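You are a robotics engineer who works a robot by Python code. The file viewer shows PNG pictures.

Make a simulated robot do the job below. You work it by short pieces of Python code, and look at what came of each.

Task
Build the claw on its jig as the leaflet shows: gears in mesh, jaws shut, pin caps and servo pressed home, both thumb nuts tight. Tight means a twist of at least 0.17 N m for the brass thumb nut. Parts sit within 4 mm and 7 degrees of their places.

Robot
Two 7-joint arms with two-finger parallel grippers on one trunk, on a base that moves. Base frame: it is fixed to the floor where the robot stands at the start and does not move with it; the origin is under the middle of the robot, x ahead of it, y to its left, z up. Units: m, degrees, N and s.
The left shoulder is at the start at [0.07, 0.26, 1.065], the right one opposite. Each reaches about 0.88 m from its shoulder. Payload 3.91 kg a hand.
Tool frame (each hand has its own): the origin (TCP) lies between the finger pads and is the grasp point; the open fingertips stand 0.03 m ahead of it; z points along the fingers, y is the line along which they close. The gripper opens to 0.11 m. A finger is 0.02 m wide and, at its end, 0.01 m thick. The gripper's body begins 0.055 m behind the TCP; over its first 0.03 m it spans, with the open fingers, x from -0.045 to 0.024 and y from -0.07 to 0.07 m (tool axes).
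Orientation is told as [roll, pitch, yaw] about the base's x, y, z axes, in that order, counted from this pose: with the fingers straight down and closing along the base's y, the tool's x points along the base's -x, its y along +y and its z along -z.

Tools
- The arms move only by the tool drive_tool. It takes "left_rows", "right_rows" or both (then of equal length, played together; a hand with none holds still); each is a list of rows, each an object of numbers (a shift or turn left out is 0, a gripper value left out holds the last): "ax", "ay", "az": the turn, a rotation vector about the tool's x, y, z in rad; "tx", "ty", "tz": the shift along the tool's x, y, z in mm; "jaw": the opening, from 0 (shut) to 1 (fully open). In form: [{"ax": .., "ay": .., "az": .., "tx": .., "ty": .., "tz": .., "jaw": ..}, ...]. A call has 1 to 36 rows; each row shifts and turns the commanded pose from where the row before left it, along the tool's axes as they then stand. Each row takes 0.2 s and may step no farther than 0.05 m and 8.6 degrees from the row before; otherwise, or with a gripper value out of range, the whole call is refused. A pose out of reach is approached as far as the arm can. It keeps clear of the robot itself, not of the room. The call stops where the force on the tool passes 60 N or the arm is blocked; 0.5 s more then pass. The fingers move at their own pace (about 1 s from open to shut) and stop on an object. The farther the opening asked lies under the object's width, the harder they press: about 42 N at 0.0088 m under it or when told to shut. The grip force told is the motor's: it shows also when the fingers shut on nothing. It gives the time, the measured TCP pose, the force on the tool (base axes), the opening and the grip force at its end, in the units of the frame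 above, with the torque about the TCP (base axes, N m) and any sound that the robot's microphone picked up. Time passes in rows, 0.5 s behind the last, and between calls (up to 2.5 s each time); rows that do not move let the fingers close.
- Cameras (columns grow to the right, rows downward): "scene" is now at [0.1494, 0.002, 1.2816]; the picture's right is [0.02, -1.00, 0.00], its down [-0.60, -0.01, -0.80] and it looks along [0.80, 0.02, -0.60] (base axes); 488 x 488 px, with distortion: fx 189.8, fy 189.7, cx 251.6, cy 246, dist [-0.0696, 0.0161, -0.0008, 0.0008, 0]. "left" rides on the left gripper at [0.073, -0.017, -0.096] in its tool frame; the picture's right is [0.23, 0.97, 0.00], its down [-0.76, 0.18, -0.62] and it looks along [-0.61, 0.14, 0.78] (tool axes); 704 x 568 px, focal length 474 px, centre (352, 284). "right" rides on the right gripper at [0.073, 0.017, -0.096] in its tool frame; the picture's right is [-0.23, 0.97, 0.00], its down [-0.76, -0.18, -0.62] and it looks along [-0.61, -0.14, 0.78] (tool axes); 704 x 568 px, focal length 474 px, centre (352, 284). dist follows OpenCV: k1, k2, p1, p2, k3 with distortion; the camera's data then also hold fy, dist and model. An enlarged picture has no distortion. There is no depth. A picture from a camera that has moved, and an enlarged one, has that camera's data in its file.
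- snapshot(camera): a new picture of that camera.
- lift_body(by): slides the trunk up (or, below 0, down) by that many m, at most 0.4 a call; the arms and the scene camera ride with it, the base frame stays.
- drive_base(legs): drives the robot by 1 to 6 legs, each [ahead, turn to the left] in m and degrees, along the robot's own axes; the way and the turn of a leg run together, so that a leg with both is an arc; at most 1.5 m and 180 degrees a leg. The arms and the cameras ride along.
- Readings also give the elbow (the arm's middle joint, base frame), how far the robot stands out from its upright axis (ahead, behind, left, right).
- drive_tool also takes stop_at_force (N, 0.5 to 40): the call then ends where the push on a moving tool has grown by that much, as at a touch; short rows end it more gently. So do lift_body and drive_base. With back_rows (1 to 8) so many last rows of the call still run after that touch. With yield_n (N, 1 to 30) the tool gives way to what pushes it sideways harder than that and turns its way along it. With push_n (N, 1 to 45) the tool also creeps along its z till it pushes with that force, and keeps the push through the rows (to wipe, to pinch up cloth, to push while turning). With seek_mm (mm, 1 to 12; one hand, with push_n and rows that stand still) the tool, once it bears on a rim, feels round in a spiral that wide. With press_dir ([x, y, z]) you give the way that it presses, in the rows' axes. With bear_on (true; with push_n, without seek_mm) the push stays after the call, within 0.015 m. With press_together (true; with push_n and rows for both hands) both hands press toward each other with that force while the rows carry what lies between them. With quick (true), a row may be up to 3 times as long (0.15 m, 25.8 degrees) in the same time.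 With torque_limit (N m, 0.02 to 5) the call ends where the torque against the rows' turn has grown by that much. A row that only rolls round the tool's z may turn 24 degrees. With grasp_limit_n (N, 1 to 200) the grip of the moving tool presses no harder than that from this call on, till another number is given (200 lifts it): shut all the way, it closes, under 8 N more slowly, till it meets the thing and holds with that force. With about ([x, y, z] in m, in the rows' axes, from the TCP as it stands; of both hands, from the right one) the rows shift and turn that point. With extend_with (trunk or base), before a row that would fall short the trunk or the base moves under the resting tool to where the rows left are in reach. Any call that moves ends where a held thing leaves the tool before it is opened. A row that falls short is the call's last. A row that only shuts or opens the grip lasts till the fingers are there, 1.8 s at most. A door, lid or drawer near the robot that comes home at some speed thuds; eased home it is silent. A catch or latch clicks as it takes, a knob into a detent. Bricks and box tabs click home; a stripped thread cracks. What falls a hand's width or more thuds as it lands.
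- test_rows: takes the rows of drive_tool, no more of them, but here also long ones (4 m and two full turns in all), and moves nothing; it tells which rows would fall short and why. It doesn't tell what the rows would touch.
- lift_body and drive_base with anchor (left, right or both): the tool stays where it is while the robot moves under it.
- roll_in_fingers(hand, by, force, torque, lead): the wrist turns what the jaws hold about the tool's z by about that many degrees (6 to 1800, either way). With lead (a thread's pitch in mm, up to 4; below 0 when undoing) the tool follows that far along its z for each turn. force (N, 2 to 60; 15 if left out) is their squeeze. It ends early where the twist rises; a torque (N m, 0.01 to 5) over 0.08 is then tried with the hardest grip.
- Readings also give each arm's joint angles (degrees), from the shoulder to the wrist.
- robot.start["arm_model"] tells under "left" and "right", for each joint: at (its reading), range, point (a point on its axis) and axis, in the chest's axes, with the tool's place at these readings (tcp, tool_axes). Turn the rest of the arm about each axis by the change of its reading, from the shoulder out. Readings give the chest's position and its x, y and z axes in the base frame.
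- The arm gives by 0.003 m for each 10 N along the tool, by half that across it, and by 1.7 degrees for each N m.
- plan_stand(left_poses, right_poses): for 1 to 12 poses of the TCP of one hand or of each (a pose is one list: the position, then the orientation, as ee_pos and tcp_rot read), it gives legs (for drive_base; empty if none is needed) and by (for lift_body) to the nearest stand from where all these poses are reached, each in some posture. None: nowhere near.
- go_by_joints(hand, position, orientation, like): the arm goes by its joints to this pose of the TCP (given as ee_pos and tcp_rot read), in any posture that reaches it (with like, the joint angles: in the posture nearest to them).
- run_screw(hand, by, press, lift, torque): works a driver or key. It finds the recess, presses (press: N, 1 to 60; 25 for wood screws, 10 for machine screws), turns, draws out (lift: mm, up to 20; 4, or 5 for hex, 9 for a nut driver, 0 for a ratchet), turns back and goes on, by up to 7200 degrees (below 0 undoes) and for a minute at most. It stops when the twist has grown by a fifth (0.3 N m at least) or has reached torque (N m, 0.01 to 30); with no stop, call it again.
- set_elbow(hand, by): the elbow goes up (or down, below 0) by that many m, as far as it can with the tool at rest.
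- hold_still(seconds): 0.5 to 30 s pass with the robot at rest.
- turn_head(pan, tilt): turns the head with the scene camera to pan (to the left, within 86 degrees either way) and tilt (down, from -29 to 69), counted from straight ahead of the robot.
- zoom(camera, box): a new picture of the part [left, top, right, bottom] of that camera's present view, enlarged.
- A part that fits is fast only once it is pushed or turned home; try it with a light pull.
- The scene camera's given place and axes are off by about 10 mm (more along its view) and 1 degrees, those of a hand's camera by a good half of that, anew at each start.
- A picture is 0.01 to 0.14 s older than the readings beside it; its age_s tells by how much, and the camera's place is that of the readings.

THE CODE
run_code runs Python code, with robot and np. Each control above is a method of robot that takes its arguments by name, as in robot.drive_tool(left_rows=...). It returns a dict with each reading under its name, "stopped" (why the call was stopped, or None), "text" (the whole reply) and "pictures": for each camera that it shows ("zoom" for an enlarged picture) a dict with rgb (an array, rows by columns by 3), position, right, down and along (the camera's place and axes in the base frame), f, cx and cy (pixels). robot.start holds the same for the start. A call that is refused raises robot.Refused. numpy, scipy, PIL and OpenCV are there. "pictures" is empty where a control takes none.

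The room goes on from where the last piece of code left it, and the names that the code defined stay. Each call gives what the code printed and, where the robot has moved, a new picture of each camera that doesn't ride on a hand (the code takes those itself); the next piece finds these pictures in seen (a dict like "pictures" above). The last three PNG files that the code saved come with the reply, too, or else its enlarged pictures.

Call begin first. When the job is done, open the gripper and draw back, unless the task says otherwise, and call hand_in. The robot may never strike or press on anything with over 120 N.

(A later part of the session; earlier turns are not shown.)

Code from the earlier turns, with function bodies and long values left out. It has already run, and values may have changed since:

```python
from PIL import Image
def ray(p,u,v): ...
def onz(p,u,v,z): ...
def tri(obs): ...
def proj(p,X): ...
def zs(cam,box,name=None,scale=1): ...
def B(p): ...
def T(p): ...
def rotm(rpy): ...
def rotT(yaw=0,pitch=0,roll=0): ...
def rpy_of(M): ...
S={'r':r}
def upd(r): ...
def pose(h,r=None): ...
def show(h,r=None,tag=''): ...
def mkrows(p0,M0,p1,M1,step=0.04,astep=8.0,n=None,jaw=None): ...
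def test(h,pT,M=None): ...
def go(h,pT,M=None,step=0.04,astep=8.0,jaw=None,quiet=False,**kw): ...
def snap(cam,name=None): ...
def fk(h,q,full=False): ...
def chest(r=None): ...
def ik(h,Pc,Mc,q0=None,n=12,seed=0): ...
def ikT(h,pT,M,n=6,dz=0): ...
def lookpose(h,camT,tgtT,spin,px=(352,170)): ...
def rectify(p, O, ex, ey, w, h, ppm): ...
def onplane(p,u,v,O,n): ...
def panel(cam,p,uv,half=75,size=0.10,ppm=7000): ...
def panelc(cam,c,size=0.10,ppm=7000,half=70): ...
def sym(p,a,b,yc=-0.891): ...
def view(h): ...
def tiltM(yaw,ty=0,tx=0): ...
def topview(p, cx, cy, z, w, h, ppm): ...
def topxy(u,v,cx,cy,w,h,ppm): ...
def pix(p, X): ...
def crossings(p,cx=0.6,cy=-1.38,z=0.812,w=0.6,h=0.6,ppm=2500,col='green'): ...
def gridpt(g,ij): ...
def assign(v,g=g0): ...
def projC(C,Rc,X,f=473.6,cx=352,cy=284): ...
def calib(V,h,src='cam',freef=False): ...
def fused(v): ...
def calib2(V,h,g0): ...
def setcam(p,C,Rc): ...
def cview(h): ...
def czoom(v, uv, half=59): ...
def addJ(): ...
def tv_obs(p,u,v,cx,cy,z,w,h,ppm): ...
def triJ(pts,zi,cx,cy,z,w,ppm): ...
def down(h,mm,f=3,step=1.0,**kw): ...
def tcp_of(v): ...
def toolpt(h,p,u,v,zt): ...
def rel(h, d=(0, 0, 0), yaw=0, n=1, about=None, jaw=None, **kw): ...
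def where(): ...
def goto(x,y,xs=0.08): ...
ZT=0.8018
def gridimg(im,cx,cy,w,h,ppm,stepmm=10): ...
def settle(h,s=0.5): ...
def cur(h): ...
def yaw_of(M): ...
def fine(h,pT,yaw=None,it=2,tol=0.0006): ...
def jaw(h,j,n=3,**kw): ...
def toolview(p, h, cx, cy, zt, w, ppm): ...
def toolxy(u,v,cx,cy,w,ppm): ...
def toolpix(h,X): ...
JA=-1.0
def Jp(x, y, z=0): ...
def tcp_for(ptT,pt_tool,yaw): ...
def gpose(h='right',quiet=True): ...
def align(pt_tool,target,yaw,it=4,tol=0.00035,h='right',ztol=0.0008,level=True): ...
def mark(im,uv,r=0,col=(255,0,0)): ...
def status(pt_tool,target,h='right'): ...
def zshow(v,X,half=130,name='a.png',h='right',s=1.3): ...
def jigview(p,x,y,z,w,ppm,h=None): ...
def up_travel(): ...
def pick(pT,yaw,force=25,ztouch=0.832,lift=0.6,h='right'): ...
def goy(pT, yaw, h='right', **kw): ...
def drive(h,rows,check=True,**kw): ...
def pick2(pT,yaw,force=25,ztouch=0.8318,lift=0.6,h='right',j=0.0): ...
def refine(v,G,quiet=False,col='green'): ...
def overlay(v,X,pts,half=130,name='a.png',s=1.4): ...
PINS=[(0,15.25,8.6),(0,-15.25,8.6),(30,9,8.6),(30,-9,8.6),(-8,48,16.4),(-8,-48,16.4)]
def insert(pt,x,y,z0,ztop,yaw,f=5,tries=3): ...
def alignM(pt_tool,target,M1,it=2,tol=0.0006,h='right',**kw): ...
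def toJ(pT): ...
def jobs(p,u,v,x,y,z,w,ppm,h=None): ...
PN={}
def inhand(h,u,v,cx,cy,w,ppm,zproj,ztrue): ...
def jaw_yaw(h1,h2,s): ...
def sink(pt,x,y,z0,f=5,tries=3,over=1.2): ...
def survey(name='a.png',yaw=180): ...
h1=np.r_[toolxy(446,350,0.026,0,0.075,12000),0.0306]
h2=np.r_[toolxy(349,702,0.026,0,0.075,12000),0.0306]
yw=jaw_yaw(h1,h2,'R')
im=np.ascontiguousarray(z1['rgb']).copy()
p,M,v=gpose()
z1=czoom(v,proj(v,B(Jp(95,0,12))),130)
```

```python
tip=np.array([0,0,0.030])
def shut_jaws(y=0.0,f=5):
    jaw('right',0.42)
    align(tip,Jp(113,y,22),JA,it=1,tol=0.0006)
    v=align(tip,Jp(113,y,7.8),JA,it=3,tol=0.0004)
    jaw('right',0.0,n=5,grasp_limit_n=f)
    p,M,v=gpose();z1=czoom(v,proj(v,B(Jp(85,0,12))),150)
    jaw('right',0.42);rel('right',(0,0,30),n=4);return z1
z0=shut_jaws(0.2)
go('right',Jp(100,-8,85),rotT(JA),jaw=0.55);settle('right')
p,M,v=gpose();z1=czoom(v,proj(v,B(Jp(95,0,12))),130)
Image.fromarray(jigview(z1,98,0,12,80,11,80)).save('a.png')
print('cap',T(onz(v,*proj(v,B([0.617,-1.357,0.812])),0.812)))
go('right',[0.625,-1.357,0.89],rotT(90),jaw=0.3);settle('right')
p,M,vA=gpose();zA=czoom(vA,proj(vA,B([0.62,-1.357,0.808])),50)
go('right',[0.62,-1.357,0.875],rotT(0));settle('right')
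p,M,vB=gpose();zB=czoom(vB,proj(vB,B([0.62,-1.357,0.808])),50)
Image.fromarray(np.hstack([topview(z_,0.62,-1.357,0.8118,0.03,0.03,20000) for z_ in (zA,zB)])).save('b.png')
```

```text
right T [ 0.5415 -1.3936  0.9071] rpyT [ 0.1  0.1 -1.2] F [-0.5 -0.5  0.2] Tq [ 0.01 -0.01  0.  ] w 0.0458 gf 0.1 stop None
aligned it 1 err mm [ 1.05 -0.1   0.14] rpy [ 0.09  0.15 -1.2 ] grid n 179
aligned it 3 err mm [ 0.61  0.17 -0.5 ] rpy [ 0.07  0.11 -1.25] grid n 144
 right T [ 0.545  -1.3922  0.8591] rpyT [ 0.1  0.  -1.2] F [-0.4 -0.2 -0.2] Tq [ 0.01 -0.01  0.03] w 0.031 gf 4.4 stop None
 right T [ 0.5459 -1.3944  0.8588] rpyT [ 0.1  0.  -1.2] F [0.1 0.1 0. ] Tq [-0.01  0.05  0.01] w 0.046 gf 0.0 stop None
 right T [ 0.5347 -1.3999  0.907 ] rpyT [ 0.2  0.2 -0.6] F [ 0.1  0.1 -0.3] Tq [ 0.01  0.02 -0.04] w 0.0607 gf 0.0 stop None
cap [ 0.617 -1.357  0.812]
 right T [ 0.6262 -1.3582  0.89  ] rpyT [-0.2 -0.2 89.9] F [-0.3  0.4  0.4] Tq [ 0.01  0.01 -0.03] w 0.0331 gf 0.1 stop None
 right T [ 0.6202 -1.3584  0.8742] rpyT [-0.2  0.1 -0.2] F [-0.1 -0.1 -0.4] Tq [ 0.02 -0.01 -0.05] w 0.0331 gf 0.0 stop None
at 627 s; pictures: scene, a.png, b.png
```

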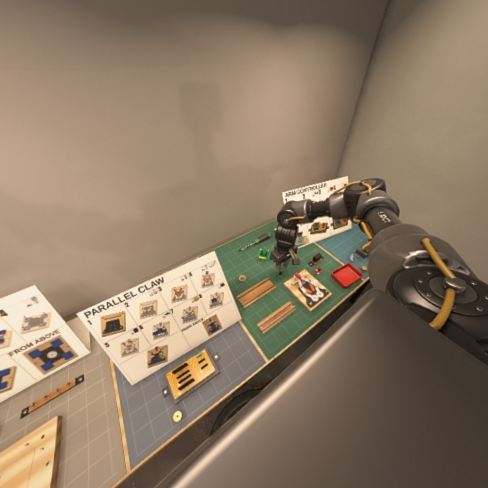

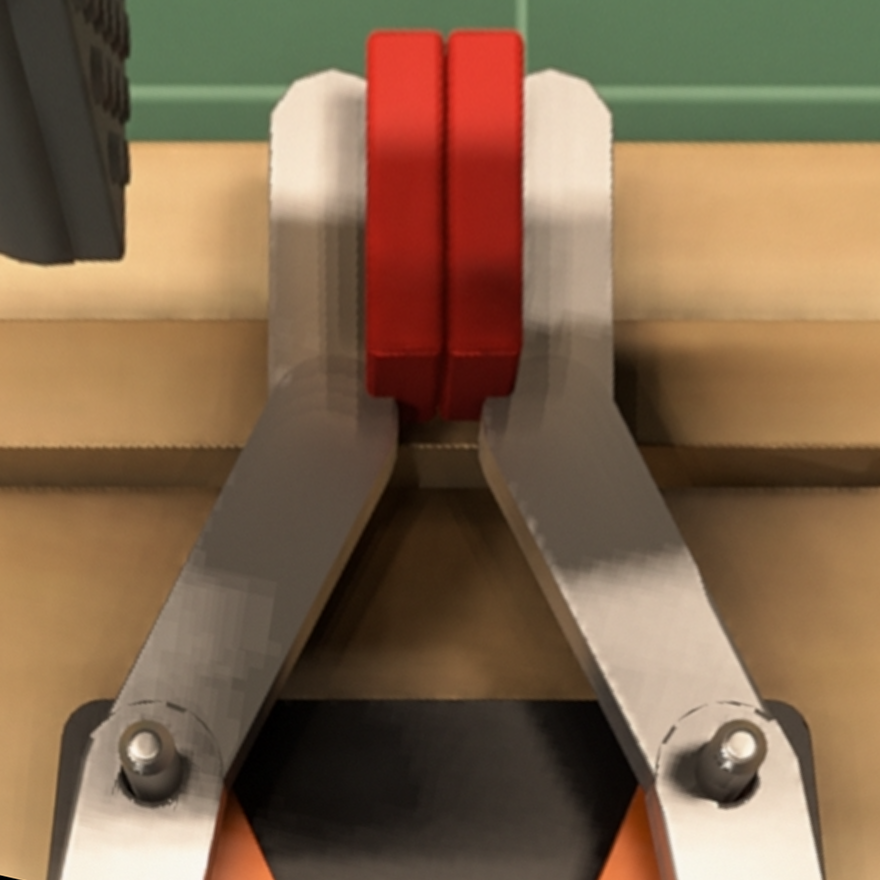

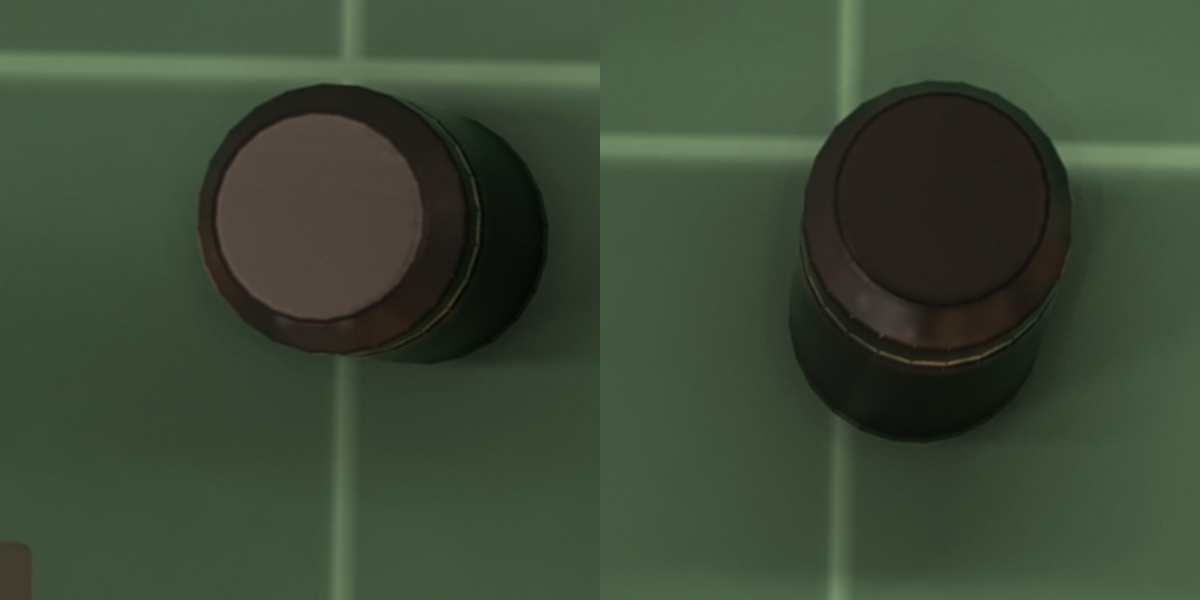

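```python
X,e=tri([tv_obs(zA,319,217,0.62,-1.357,0.8118,0.03,0.03,20000),tv_obs(zB,342,198,0.62,-1.357,0.8118,0.03,0.03,20000)]);cap=T(X);print(cap,e,cap[2]-ZT)
print('bottom',T(tri([tv_obs(zA,423,238,0.62,-1.357,0.8118,0.03,0.03,20000),tv_obs(zB,314,317,0.62,-1.357,0.8118,0.03,0.03,20000)])[0]))
HC=cap[2]-ZT
def pick_cap(cap,yaw):
    jaw('right',0.24)
    align(tip,[cap[0],cap[1],ZT+0.018],yaw,it=1,tol=0.0006)
    align(tip,[cap[0],cap[1],ZT+0.002],yaw,it=3,tol=0.0005)
    jaw('right',0.0,grasp_limit_n=35)
    p,M,v=gpose();zb=p[2]-ZT;print('tool z of the base',zb)
    rel('right',(0,0,60),n=6)
    v=cview('right');z1=czoom(v,toolpix('right',[0,0,zb-HC]),55)
    Image.fromarray(toolview(z1,'right',0.003,0,zb-HC,0.032,22000)).save('a.png');return zb
zb_=pick_cap(cap,0)
go('right',Jp(50,0,100),rotT(JA));settle('right')
p,M,vA=gpose();zA=czoom(vA,proj(vA,B(Jp(68,0,20))),100)
go('right',Jp(90,0,85),rotT(JA));settle('right')
p,M,vB=gpose();zB=czoom(vB,proj(vB,B(Jp(68,0,20))),100)
Image.fromarray(np.vstack([jigview(z_,66,0,20.4,70,15,24) for z_ in (zA,zB)])).save('b.png')
```

```text
[ 0.624  -1.3589  0.8139] [3.0451885615811416e-05, 3.045188561585105e-05] 0.012117784141873922
bottom [ 0.624  -1.3588  0.8015]
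 right T [ 0.6201 -1.3567  0.8743] rpyT [-0.   0.1  0.1] F [-0.   0.3  0.4] Tq [-0.    0.01 -0.01] w 0.0264 gf 0.0 stop None
aligned it 1 err mm [ 0.27  0.76 -0.7 ] rpy [-0.12  0.1  -0.04] grid n 225
aligned it 3 err mm [ 0.6   0.51 -0.23] rpy [-0.13  0.05 -0.08] grid n 194
 right T [ 0.6248 -1.3592  0.8336] rpyT [0.  0.1 0. ] F [0.3 0.3 0.3] Tq [ 0.03 -0.01 -0.01] w 0.0126 gf 29.3 stop None
tool z of the base 0.03186939861776239
 right T [ 0.4837 -1.3919  0.921 ] rpyT [ 0.   0.3 -1.1] F [ 0.3 -0.7  1.1] Tq [ 0.04  0.03 -0.03] w 0.0126 gf 30.0 stop None
 right T [ 0.5214 -1.3925  0.9059] rpyT [-0.3 -0.1 -1.1] F [0.6 0.1 0.2] Tq [ 0.01  0.01 -0.01] w 0.0126 gf 30.1 stop None
at 637 s; pictures: scene, a.png, b.png
```

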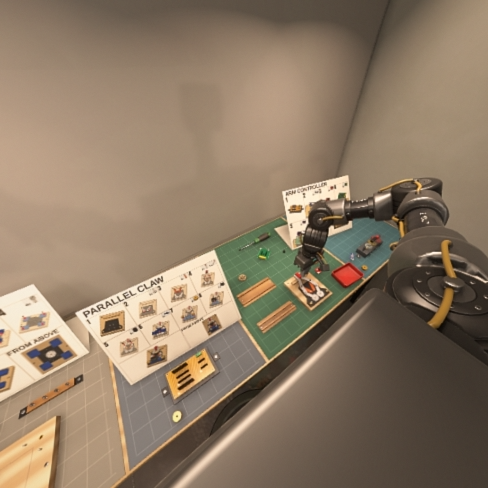

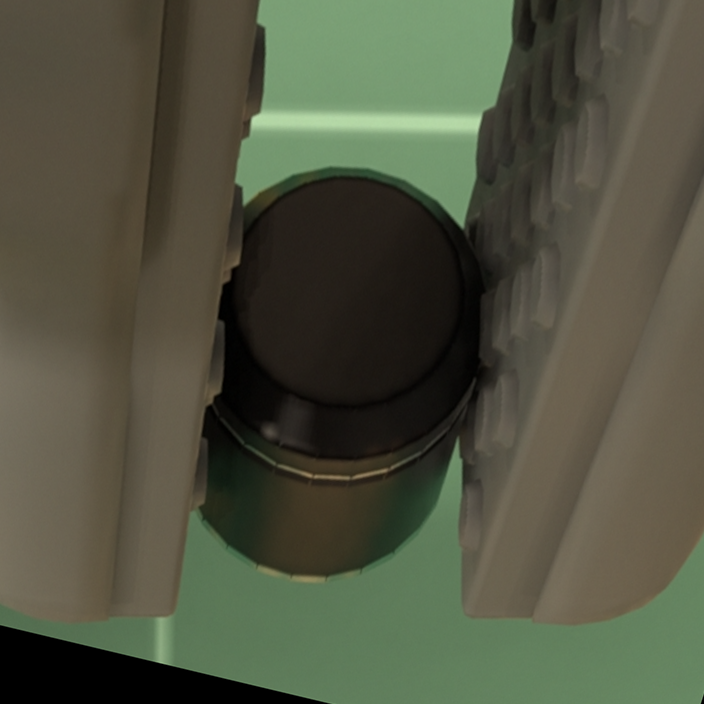

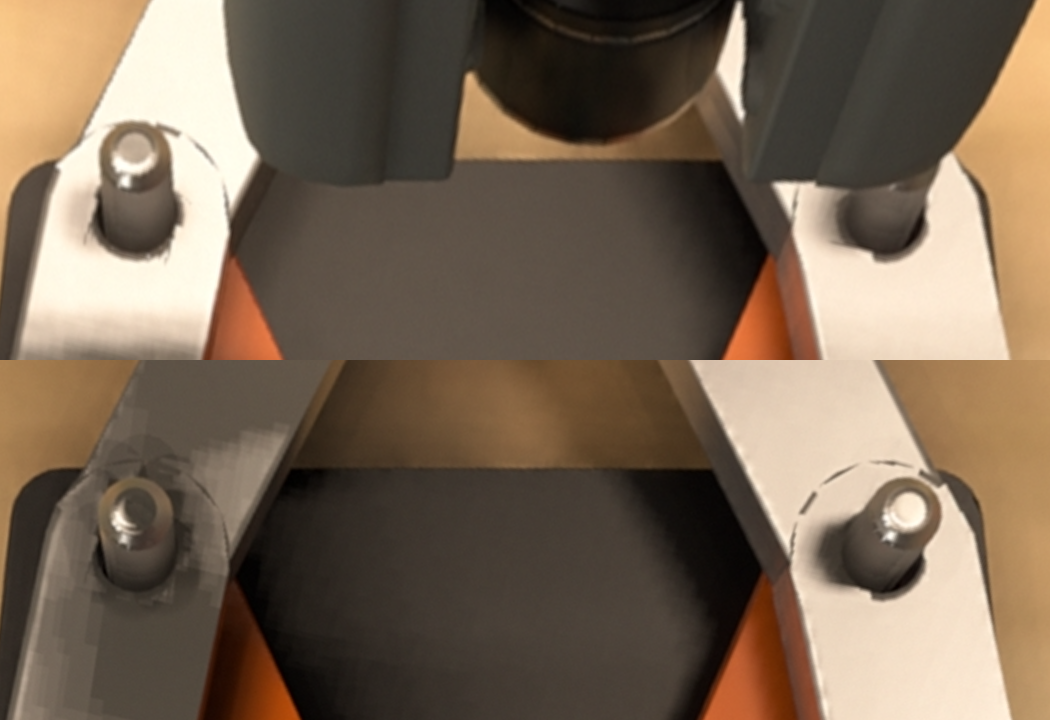

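```python
PN['lL']=np.array([68.1,26.0,20.4]);PN['lR']=np.array([68.2,-25.33,20.3])
cp=np.array([0.0002,0.0002,zb_])
align(cp,Jp(*PN['lL'][:2],32),JA,it=1,tol=0.001)
v=align(cp,Jp(*PN['lL'][:2],22.2),JA,it=6,tol=0.0003)
ok,v=sink(cp,*PN['lL'][:2],12,f=6,tries=1);print(S['r']['text'][-300:])
z1=overlay(v,[0.005,0,0.03],[],half=80)
```

```text
aligned it 1 err mm [0.47 0.89 0.29] rpy [ 0.08 -0.31 -0.69] grid n 183
aligned it 5 err mm [ 0.08 -0.17  0.33] rpy [-0.3  -0.06 -1.21] grid n 134
 right T [ 0.5019 -1.3663  0.8664] rpyT [-0.4  0.  -1.2] F [ 0.4 -0.1  1.1] Tq [ 0.01 -0.01 -0.03] w 0.0126 gf 29.6 stop stopped in row 23 (right hand): the force on the tool changed by as much as was asked; the commanded pose now lies on the row's line, as far along as the tool got
left to go [-0.15  0.29  0.9 ]
4, 1.3226]
chest axes: [[0.7082, 0.706, -0.0001], [-0.706, 0.7082, 0.0001], [0.0001, 0.0, 1.0]]
head pan, tilt: [-34.9, 44.9]
heard: snap
stopped in row 23 (right hand): the force on the tool changed by as much as was asked; the commanded pose now lies on the row's line, as far along as the tool got
at 647 s; pictures: scene, a.png
```

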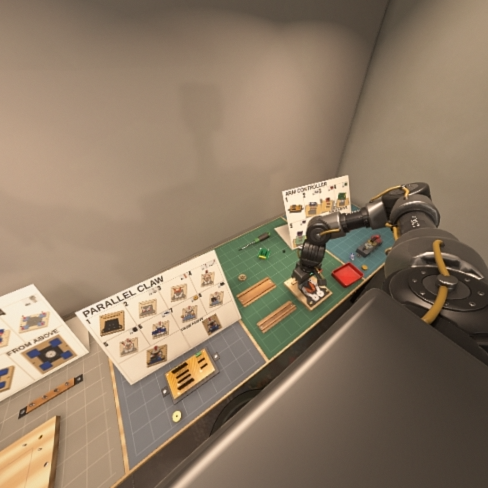

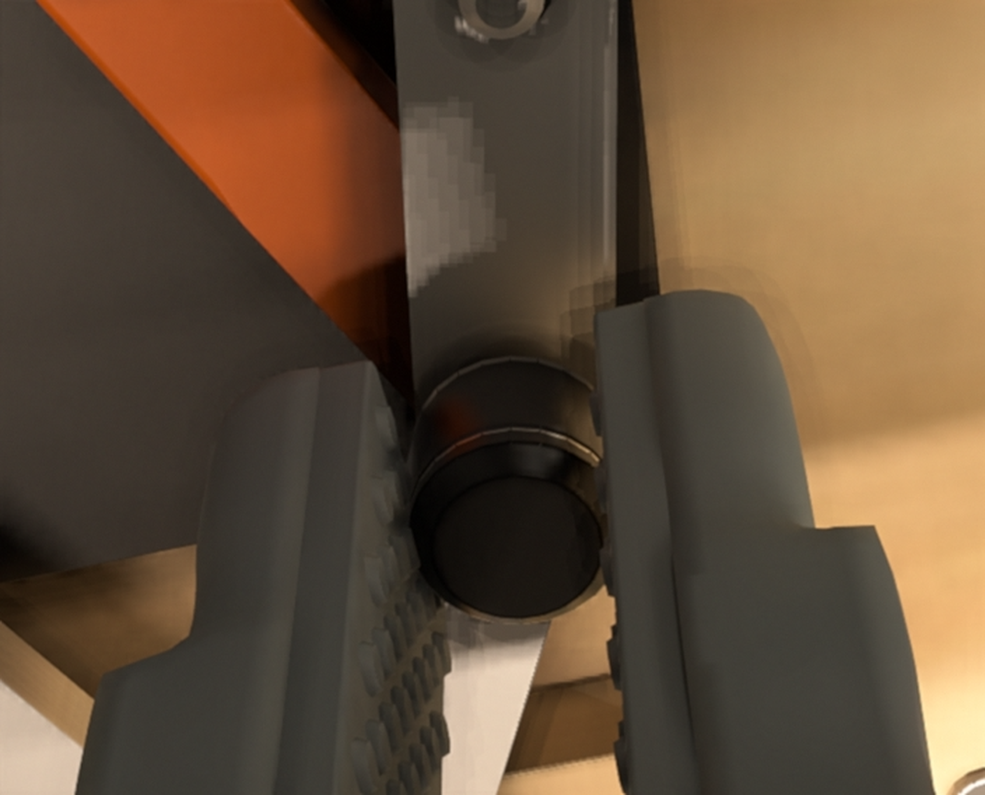

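```python
def heard(r=None):
    r=r or S['r'];return [l for l in r['text'].split('\n') if 'heard' in l]
def press(pt,target,mm=6,f=15,step=0.3):
    r=down('right',mm,f,step);print(heard());p,M,v=gpose();print('after press',np.round((p+T(M@pt)-target)*1000,2));return v
v=press(cp,Jp(*PN['lL'][:2],12))
jaw('right',0.2);print(heard());rel('right',(0,0,40),n=5)
go('right',[0.69,-1.45,0.92],rotT(30),jaw=0.3)
go('right',[0.715,-1.46,0.885],rotT(30));settle('right')
p,M,vB=gpose(quiet=False);zB=czoom(vB,proj(vB,B([0.72,-1.46,0.808])),50)
Image.fromarray(topview(zB,0.72,-1.46,0.8139,0.04,0.04,15000)).save('b.png');Image.fromarray(vB['rgb']).save('a.png');print(S['r']['right_joint angles'],T(S['r']['right_elbow']))
```

```text
right T [ 0.5019 -1.3663  0.8663] rpyT [-0.4 -0.1 -1.2] F [ 0.2 -0.6  2.3] Tq [-0.03 -0.01  0.  ] w 0.0126 gf 29.4 stop stopped in row 20 (right hand): the force on the tool changed by as much as was asked; the commanded pose now lies on the row's line, as far along as the tool got
[]
after press [0.09 0.18 0.74]
 right T [ 0.5009 -1.3661  0.8655] rpyT [-0.4  0.  -1.2] F [-0.6  0.1  0. ] Tq [-0.01  0.01 -0.01] w 0.0213 gf 0.0 stop None
[]
 right T [ 0.6889 -1.4494  0.9184] rpyT [ 0.2 -0.3 30.5] F [ 1.1  0.  -0.4] Tq [ 0.01  0.   -0.01] w 0.0324 gf 0.0 stop None
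 right T [ 0.714 -1.46   0.888] rpyT [-0.   0.1 29.7] F [ 0.3 -0.4 -0.6] Tq [-0.02  0.01  0.03] w 0.0324 gf 0.0 stop None
grid n 241 shift mm [-0.28 -0.85 -1.23] rot [ 0.02  0.04 -0.02] res mm 0.012
[76.9, 41.7, -111.5, 36.7, -63.0, 17.2, 61.8] [ 0.5053 -1.3837  1.2396]
at 658 s; pictures: scene, b.png, a.png
```

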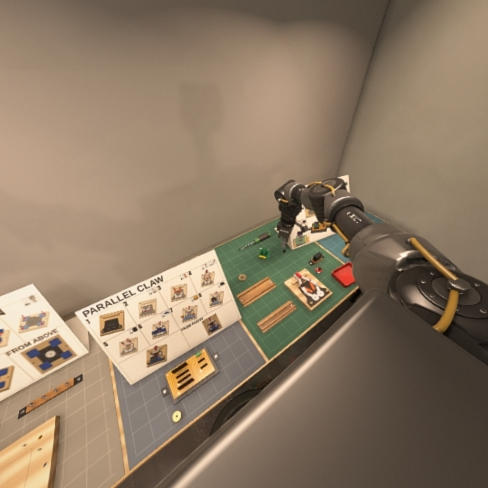

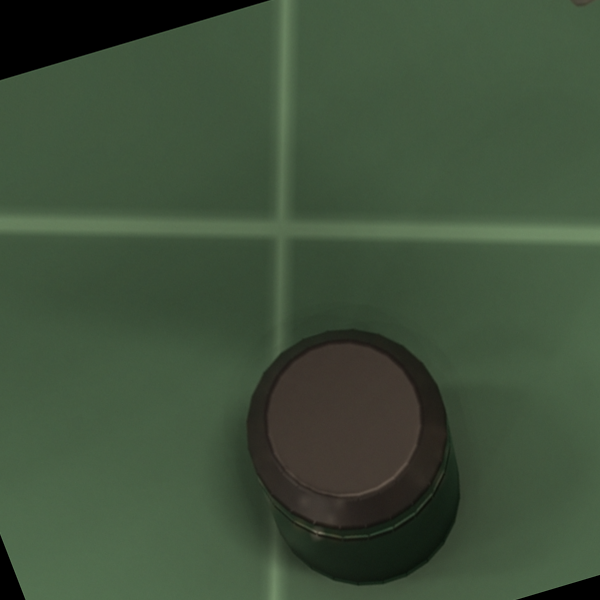

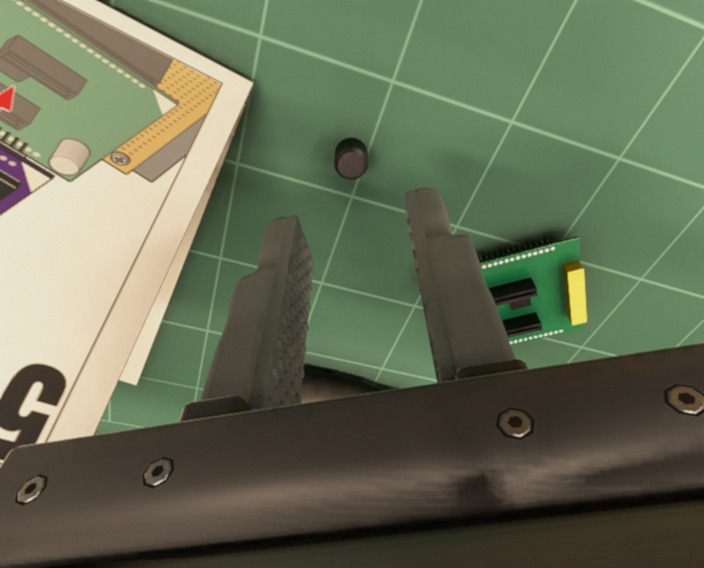

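```python
print('corner',T(onz(vB,252,80,ZT)))
cap=np.r_[topxy(344,419,0.72,-1.46,0.04,0.04,15000),0.8139];print(cap)
go('right',[0.67,-1.41,0.90],rotT(30));go('right',[0.67,-1.41,0.90],rotT(95))
go('right',[cap[0],cap[1],0.87],rotT(95),step=0.015)
print(test('right',[cap[0],cap[1],0.833],rotT(95)))
zs('scene',[240,160,360,280],'c.png',1.5)
zb_=pick_cap(cap,95)
go('right',[0.66,-1.41,0.91],rotT(95))
goy(Jp(90,-12,85),JA);settle('right')
p,M,vB=gpose();zB=czoom(vB,proj(vB,B(Jp(68,0,20))),100)
Image.fromarray(jigview(zB,66,0,20.4,70,15,24)).save('b.png')
```

```text
corner [ 0.6953 -1.5065  0.8018]
[ 0.7121 -1.4629  0.8139]
 right T [ 0.6716 -1.4107  0.8993] rpyT [-0.2  0.  29.9] F [ 0.4 -0.6 -0.4] Tq [-0.01 -0.02  0.  ] w 0.0324 gf 0.1 stop None
 right T [ 0.669  -1.4108  0.8995] rpyT [ 0.2 -0.3 95.1] F [ 0.4  0.3 -0.3] Tq [-0.    0.01  0.01] w 0.0324 gf 0.0 stop None
 right T [ 0.7124 -1.4627  0.8691] rpyT [ 0.  -0.1 94.9] F [ 0.9 -0.1 -0.2] Tq [-0.05 -0.01 -0.04] w 0.0324 gf 0.1 stop None
every row is in reach
 right T [ 0.7128 -1.4627  0.869 ] rpyT [ 0.  -0.1 94.9] F [-0.1 -0.3 -0.2] Tq [-0.01  0.01  0.03] w 0.0266 gf 0.1 stop None
aligned it 1 err mm [ 0.82 -0.02 -0.04] rpy [ 0.04 -0.14 94.91] grid n 180
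aligned it 3 err mm [0.78 0.2  0.5 ] rpy [ 0.04 -0.12 94.91] grid n 133
 right T [ 0.7115 -1.4624  0.8329] rpyT [ 0.1 -0.2 94.9] F [0.1 0.3 0.5] Tq [ 0.04  0.02 -0.01] w 0.0122 gf 29.5 stop None
tool z of the base 0.032295569558960846
 right T [ 0.6612 -1.4112  0.9107] rpyT [-0.1  0.2 94.8] F [ 0.3  0.5 -0.4] Tq [0. 0. 0.] w 0.0123 gf 29.8 stop None
 right T [ 0.5202 -1.4051  0.9074] rpyT [-0.1  0.1 -0.8] F [-0.4 -0.6  0.5] Tq [ 0.   -0.04 -0.03] w 0.0123 gf 30.0 stop None
at 674 s; pictures: scene, c.png, a.png, b.png
```

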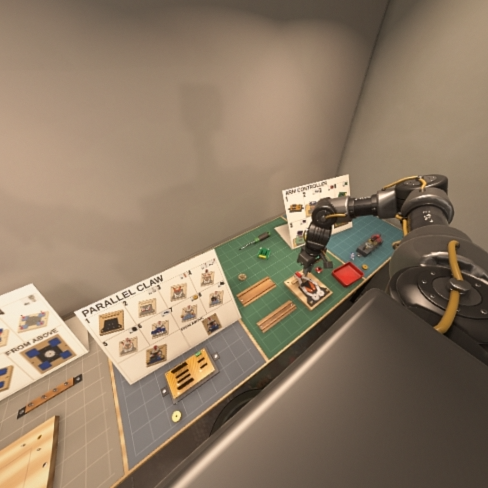

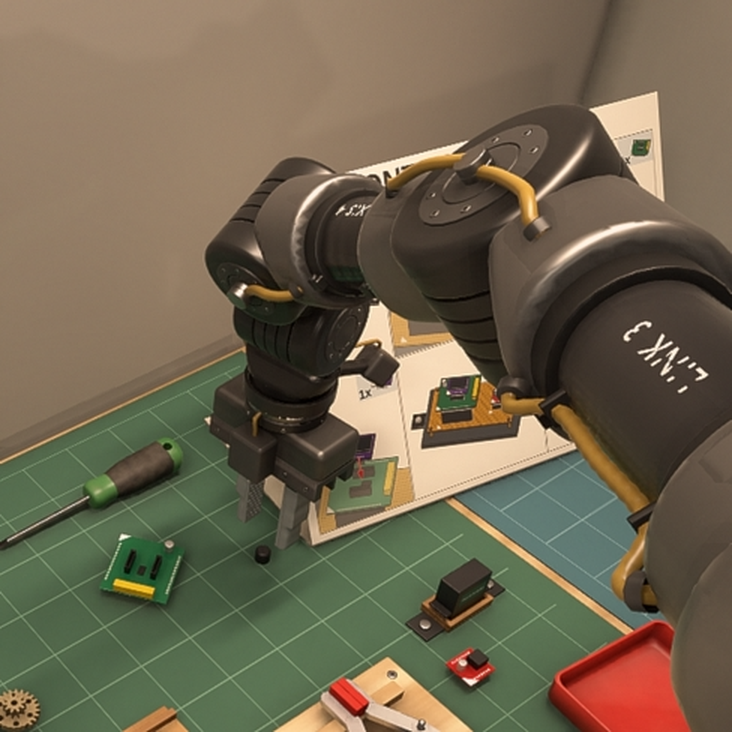

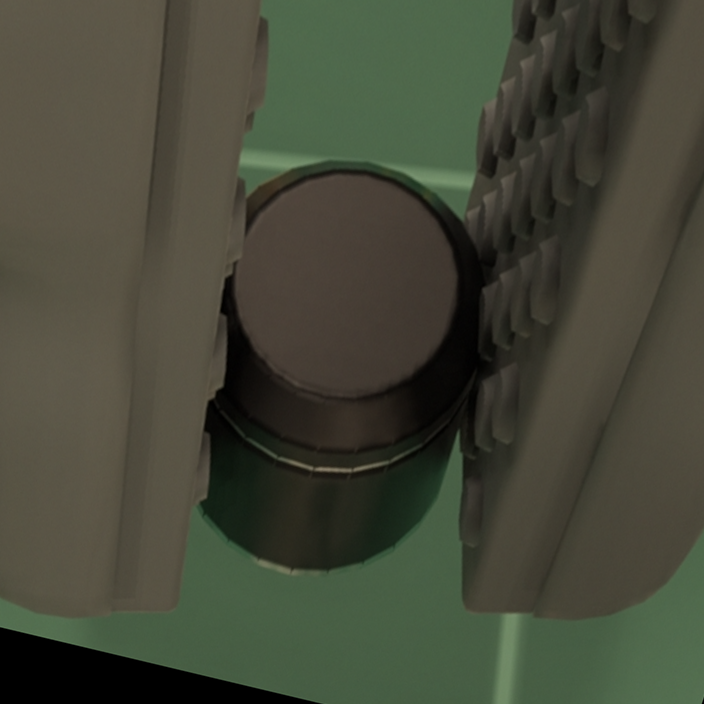

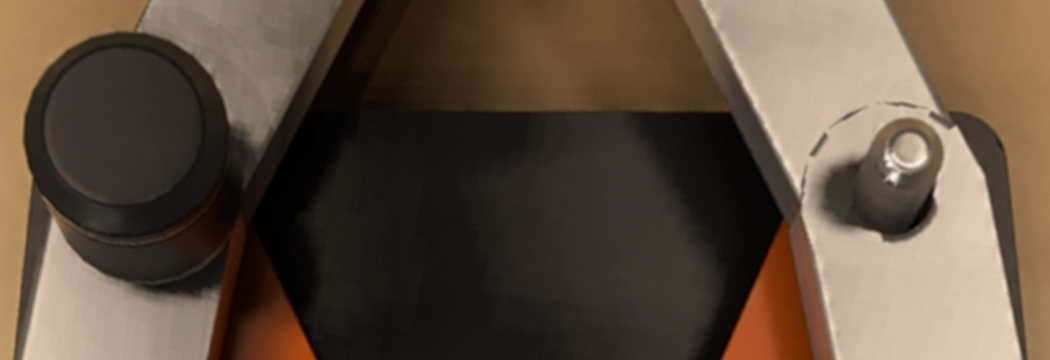

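```python
PN['lR']=np.array([78-149/15,35-908/15,20.3]);print(PN['lR'])
cp=np.r_[toolxy(346,284,0.003,0,0.032,22000),zb_];print(cp)
align(cp,Jp(*PN['lR'][:2],32),JA,it=1,tol=0.001)
v=align(cp,Jp(*PN['lR'][:2],22.2),JA,it=6,tol=0.0003)
ok,v=sink(cp,*PN['lR'][:2],12,f=6,tries=1);print(heard())
p,M=tcp_of(v)
if toJ(p+T(M@cp))[2]<15:
    v=press(cp,Jp(*PN['lR'][:2],12))
z1=overlay(v,[0.005,0,0.03],[],half=80)
```

```text
[ 68.0667 -25.5333  20.3   ]
[-0.0001  0.0003  0.0323]
aligned it 1 err mm [-0.39 -0.11 -0.29] rpy [ 0.33 -0.03 -1.15] grid n 179
aligned it 3 err mm [ 0.   -0.13  0.19] rpy [ 0.33  0.01 -1.14] grid n 160
 right T [ 0.501  -1.4185  0.8654] rpyT [ 0.4 -0.2 -1.1] F [-0.6 -0.7  1.7] Tq [-0.05 -0.05  0.02] w 0.0123 gf 29.7 stop stopped in row 23 (right hand): the force on the tool changed by as much as was asked; the commanded pose now lies on the row's line, as far along as the tool got
left to go [0.33 0.3  0.85]
['heard: snap']
 right T [ 0.5017 -1.417   0.8673] rpyT [ 0.2 -0.2 -1. ] F [ 0.5 -3.1 14.6] Tq [-0.06 -0.01  0.04] w 0.0123 gf 29.4 stop None
[]
after press [0.56 0.71 0.39]
at 687 s; pictures: scene, a.png
```

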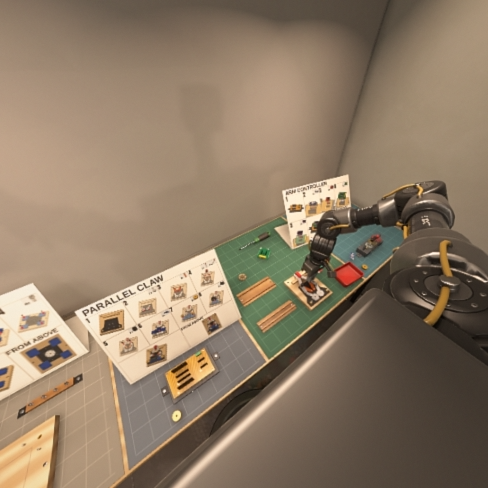

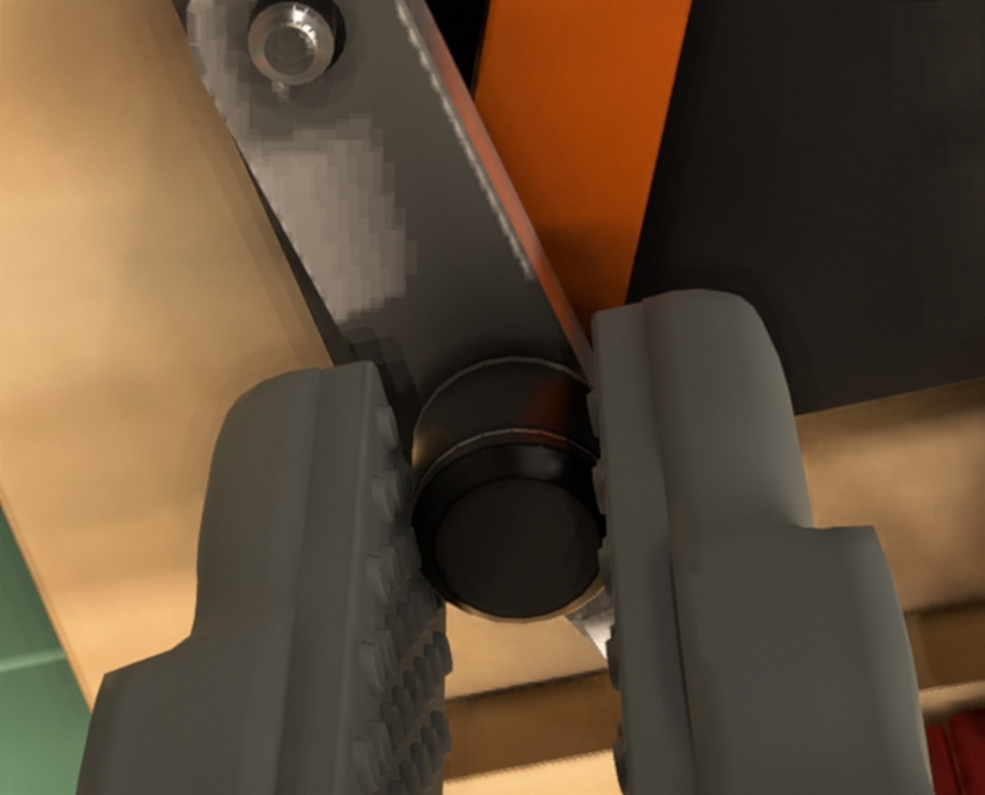

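```python
rel('right',(0,0,4.2),n=4);show('right');jaw('right',0.2);rel('right',(0,0,40),n=5)
v,z=survey('a.png')
goy([0.55,-1.35,1.0],20,jaw=0.6)
up_travel();upd(robot.turn_head(pan=-20,tilt=45))
goto(0.33,-0.86)
go('right',[0.82,-1.16,1.17],rotT(30));settle('right')
va=cview('right');Image.fromarray(va['rgb']).save('b.png')
z1=czoom(va,proj(va,B([0.856,-1.09,0.808])),80)
Image.fromarray(topview(z1,0.856,-1.09,0.806,0.14,0.14,6000)).save('c.png')
```

```text
right T [ 0.5016 -1.4172  0.8676] rpyT [ 0.3 -0.1 -1.1] F [0.6 0.6 5.5] Tq [ 0.04 -0.01  0.03] w 0.0123 gf 30.1 stop None
 right T [ 0.5018 -1.4176  0.8678] rpyT [ 0.3  0.  -1.1] F [ 0.6 -0.6  0.8] Tq [-0.03 -0.04  0.  ] w 0.0223 gf 0.1 stop None
 right T [ 0.4749 -1.3935  0.9472] rpyT [  0.1   0.2 179.1] F [0.5 0.8 0. ] Tq [ 0.02 -0.02  0.02] w 0.1102 gf 0.0 stop None
 right T [ 0.5503 -1.3498  1.0014] rpyT [ 0.2  0.3 19.8] F [0.1 1.  0.1] Tq [-0.04  0.01 -0.01] w 0.0662 gf 0.1 stop None
 right T [ 0.6033 -1.2331  1.2502] rpyT [-0.1 -0.4 15.4] F [-0.2  0.5 -0.6] Tq [-0.03  0.01  0.02] w 0.0662 gf 0.0 stop None
at [ 0.323 -0.86   0.194] chest z 1.376
 right T [ 0.8236 -1.1604  1.169 ] rpyT [ 0.1  0.4 30.1] F [-0.   0.1  0.3] Tq [0.01 0.03 0.  ] w 0.0662 gf 0.1 stop None
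at 723 s; pictures: scene, a.png, b.png, c.png
```

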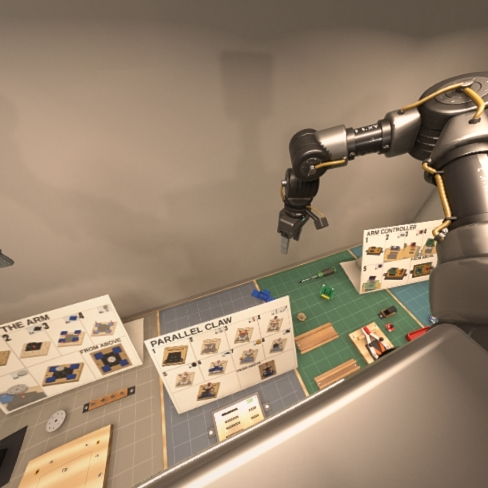

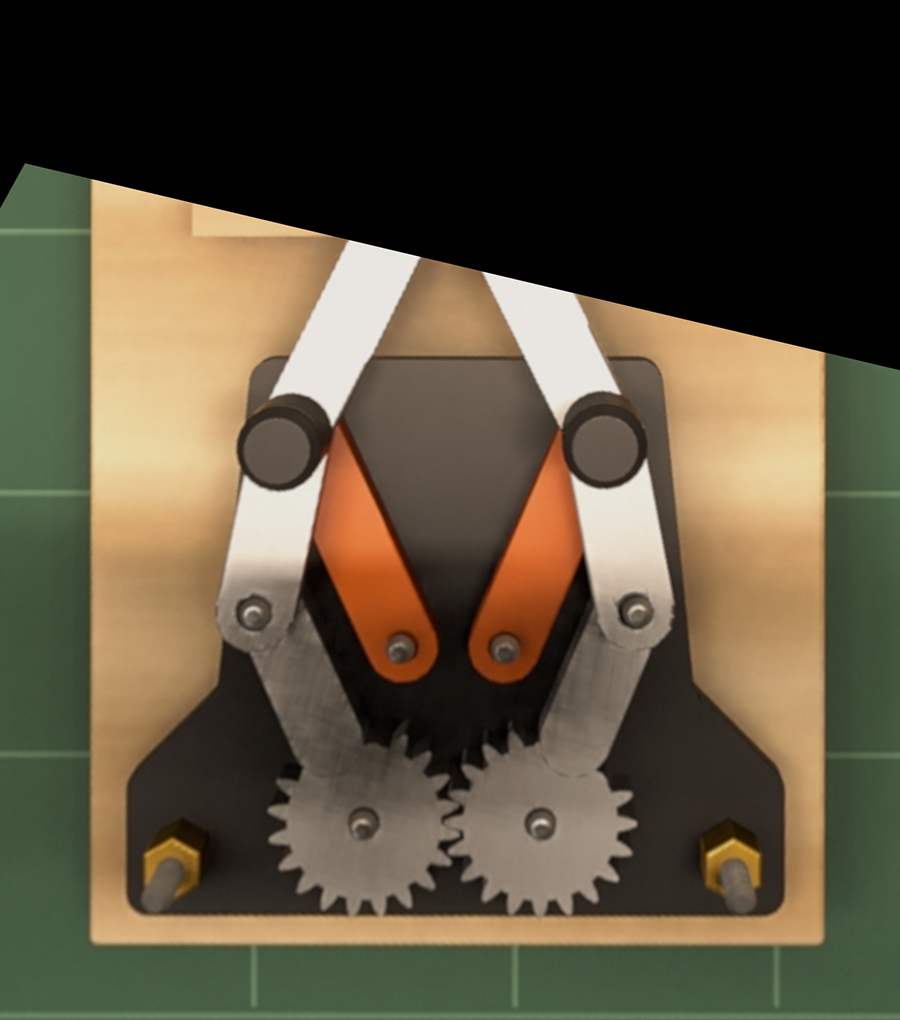

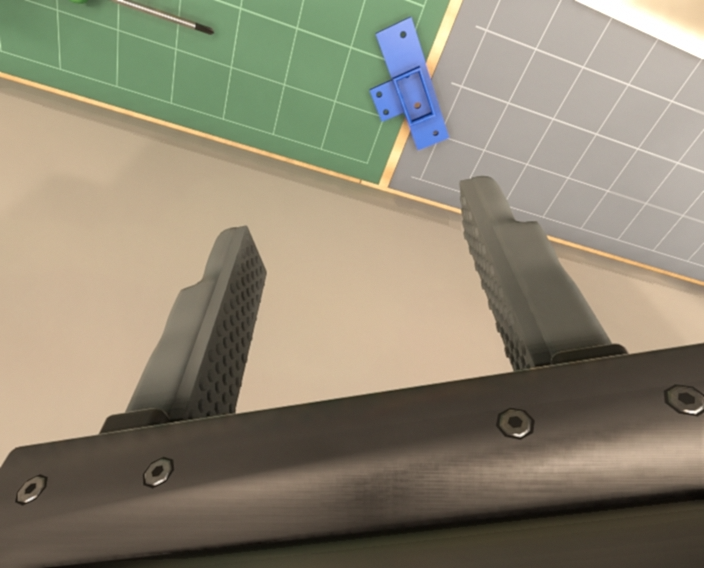

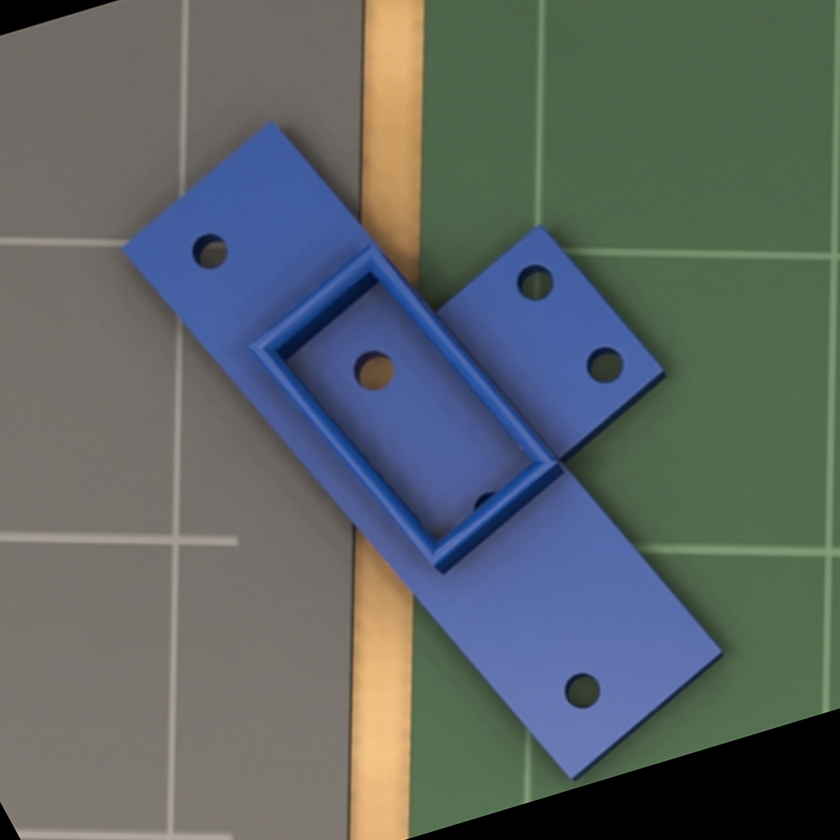

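```python
go('right',[0.84,-1.13,1.15],rotT(130.3),jaw=0.6)
print(test('right',[0.855,-1.088,0.84],rotT(130.3)))
go('right',[0.855,-1.10,1.0],rotT(130.3),step=0.02);print(S['r']['right_joint angles'],T(S['r']['right_elbow']))
go('right',[0.857,-1.088,0.885],rotT(130.3),step=0.02);settle('right');print(S['r']['right_joint angles'],T(S['r']['right_elbow']))
p,M,vb=gpose(quiet=False);Image.fromarray(vb['rgb']).save('b.png')
z2=czoom(vb,proj(vb,B([0.862,-1.095,0.808])),130)
Image.fromarray(topview(z2,0.856,-1.09,0.8058,0.11,0.11,8000)).save('a.png')
```

```text
right T [ 0.8387 -1.1295  1.1489] rpyT [ -0.1   0.1 130.2] F [-0.1 -0.6  0.4] Tq [ 0.01  0.   -0.01] w 0.0662 gf 0.0 stop None
every row is in reach
 right T [ 0.8547 -1.1008  1.0021] rpyT [  0.    0.1 130.2] F [0.2 0.6 0.7] Tq [-0.01 -0.02 -0.01] w 0.0662 gf 0.1 stop None
[97.0, 26.2, -127.6, 96.2, -55.2, 2.7, 28.7] [ 0.7464 -1.2666  1.3984]
 right T [ 0.8588 -1.0882  0.8854] rpyT [  0.    0.1 130.2] F [-0.2 -0.4 -0.3] Tq [ 0.01 -0.01 -0.01] w 0.0662 gf 0.0 stop None
[80.0, 22.5, -122.6, 80.6, -52.6, -3.8, 19.7] [ 0.7488 -1.2352  1.2947]
grid n 56 shift mm [ 0.81 -0.63  0.48] rot [-0.02 -0.07 -0.03] res mm 0.01
at 731 s; pictures: scene, b.png, a.png
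```

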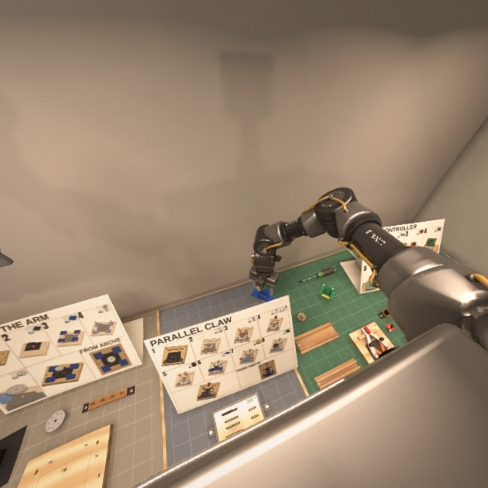

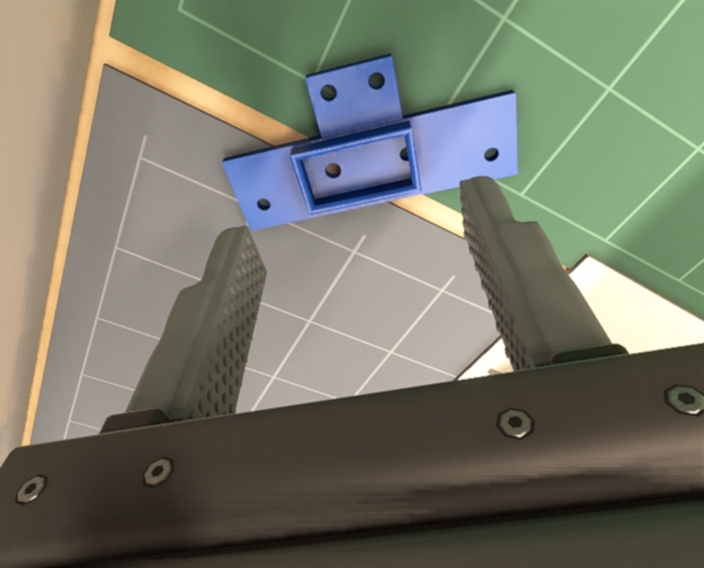

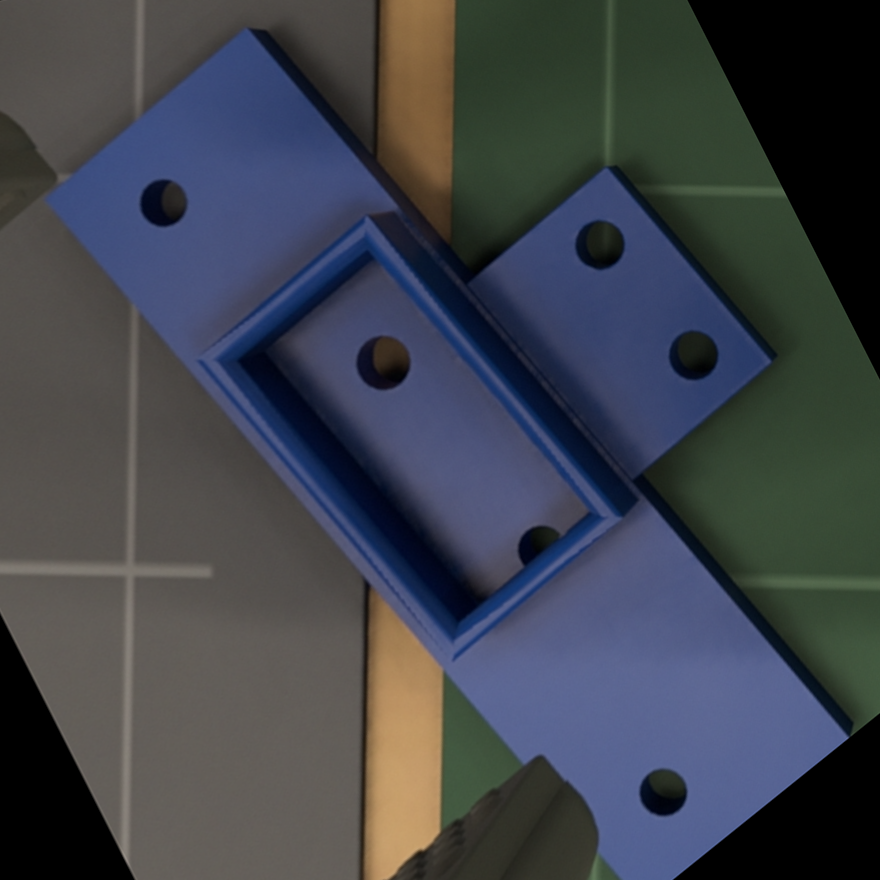

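```python
cc=[0.8582,-1.0897];yw=130.3
jaw('right',0.53)
align(tip,[*cc,0.822],yw,it=2,tol=0.0006)
r=down('right',18,2.5,0.6);p,M,v=gpose();ztop=p[2]-0.030;print('plate top',ztop)
assert r['stopped'] and abs(ztop-0.8063)<0.002
rel('right',(0,0,0.7));jaw('right',0.0,grasp_limit_n=25)
p,M,v0=gpose();zb_=p[2]-ZT;print('tool z of base',zb_)
rel('right',(0,0,40),n=5)
v=cview('right');Image.fromarray(np.hstack([v0['rgb'],v['rgb']])).save('b.png')
z1=czoom(v,toolpix('right',[0.01,0,0.03]),170)
Image.fromarray(toolview(z1,'right',0.01,0,zb_-0.0045,0.13,8000)[150:850]).save('a.png')
```

```text
right T [ 0.8591 -1.0881  0.8855] rpyT [ -0.1   0.1 130.2] F [ 0.1 -0.3 -0.4] Tq [ 0.   -0.01 -0.01] w 0.0579 gf 0.1 stop None
aligned it 2 err mm [0.31 0.09 0.41] rpy [ -0.12   0.2  130.19] grid n 45
 right T [ 0.8571 -1.0887  0.8382] rpyT [  0.    0.1 130.2] F [-0.4  0.1  0.1] Tq [ 0.01  0.04 -0.01] w 0.0579 gf 0.3 stop stopped in row 27 (right hand): the force on the tool changed by as much as was asked; the commanded pose now lies on the row's line, as far along as the tool got
plate top 0.8071709046347222
 right T [ 0.8569 -1.0887  0.8381] rpyT [ -0.1   0.1 130.2] F [-0.6  0.1  0.3] Tq [ 0.05 -0.02  0.  ] w 0.0461 gf 21.9 stop None
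tool z of base 0.03600712143365159
at 743 s; pictures: scene, b.png, a.png
```

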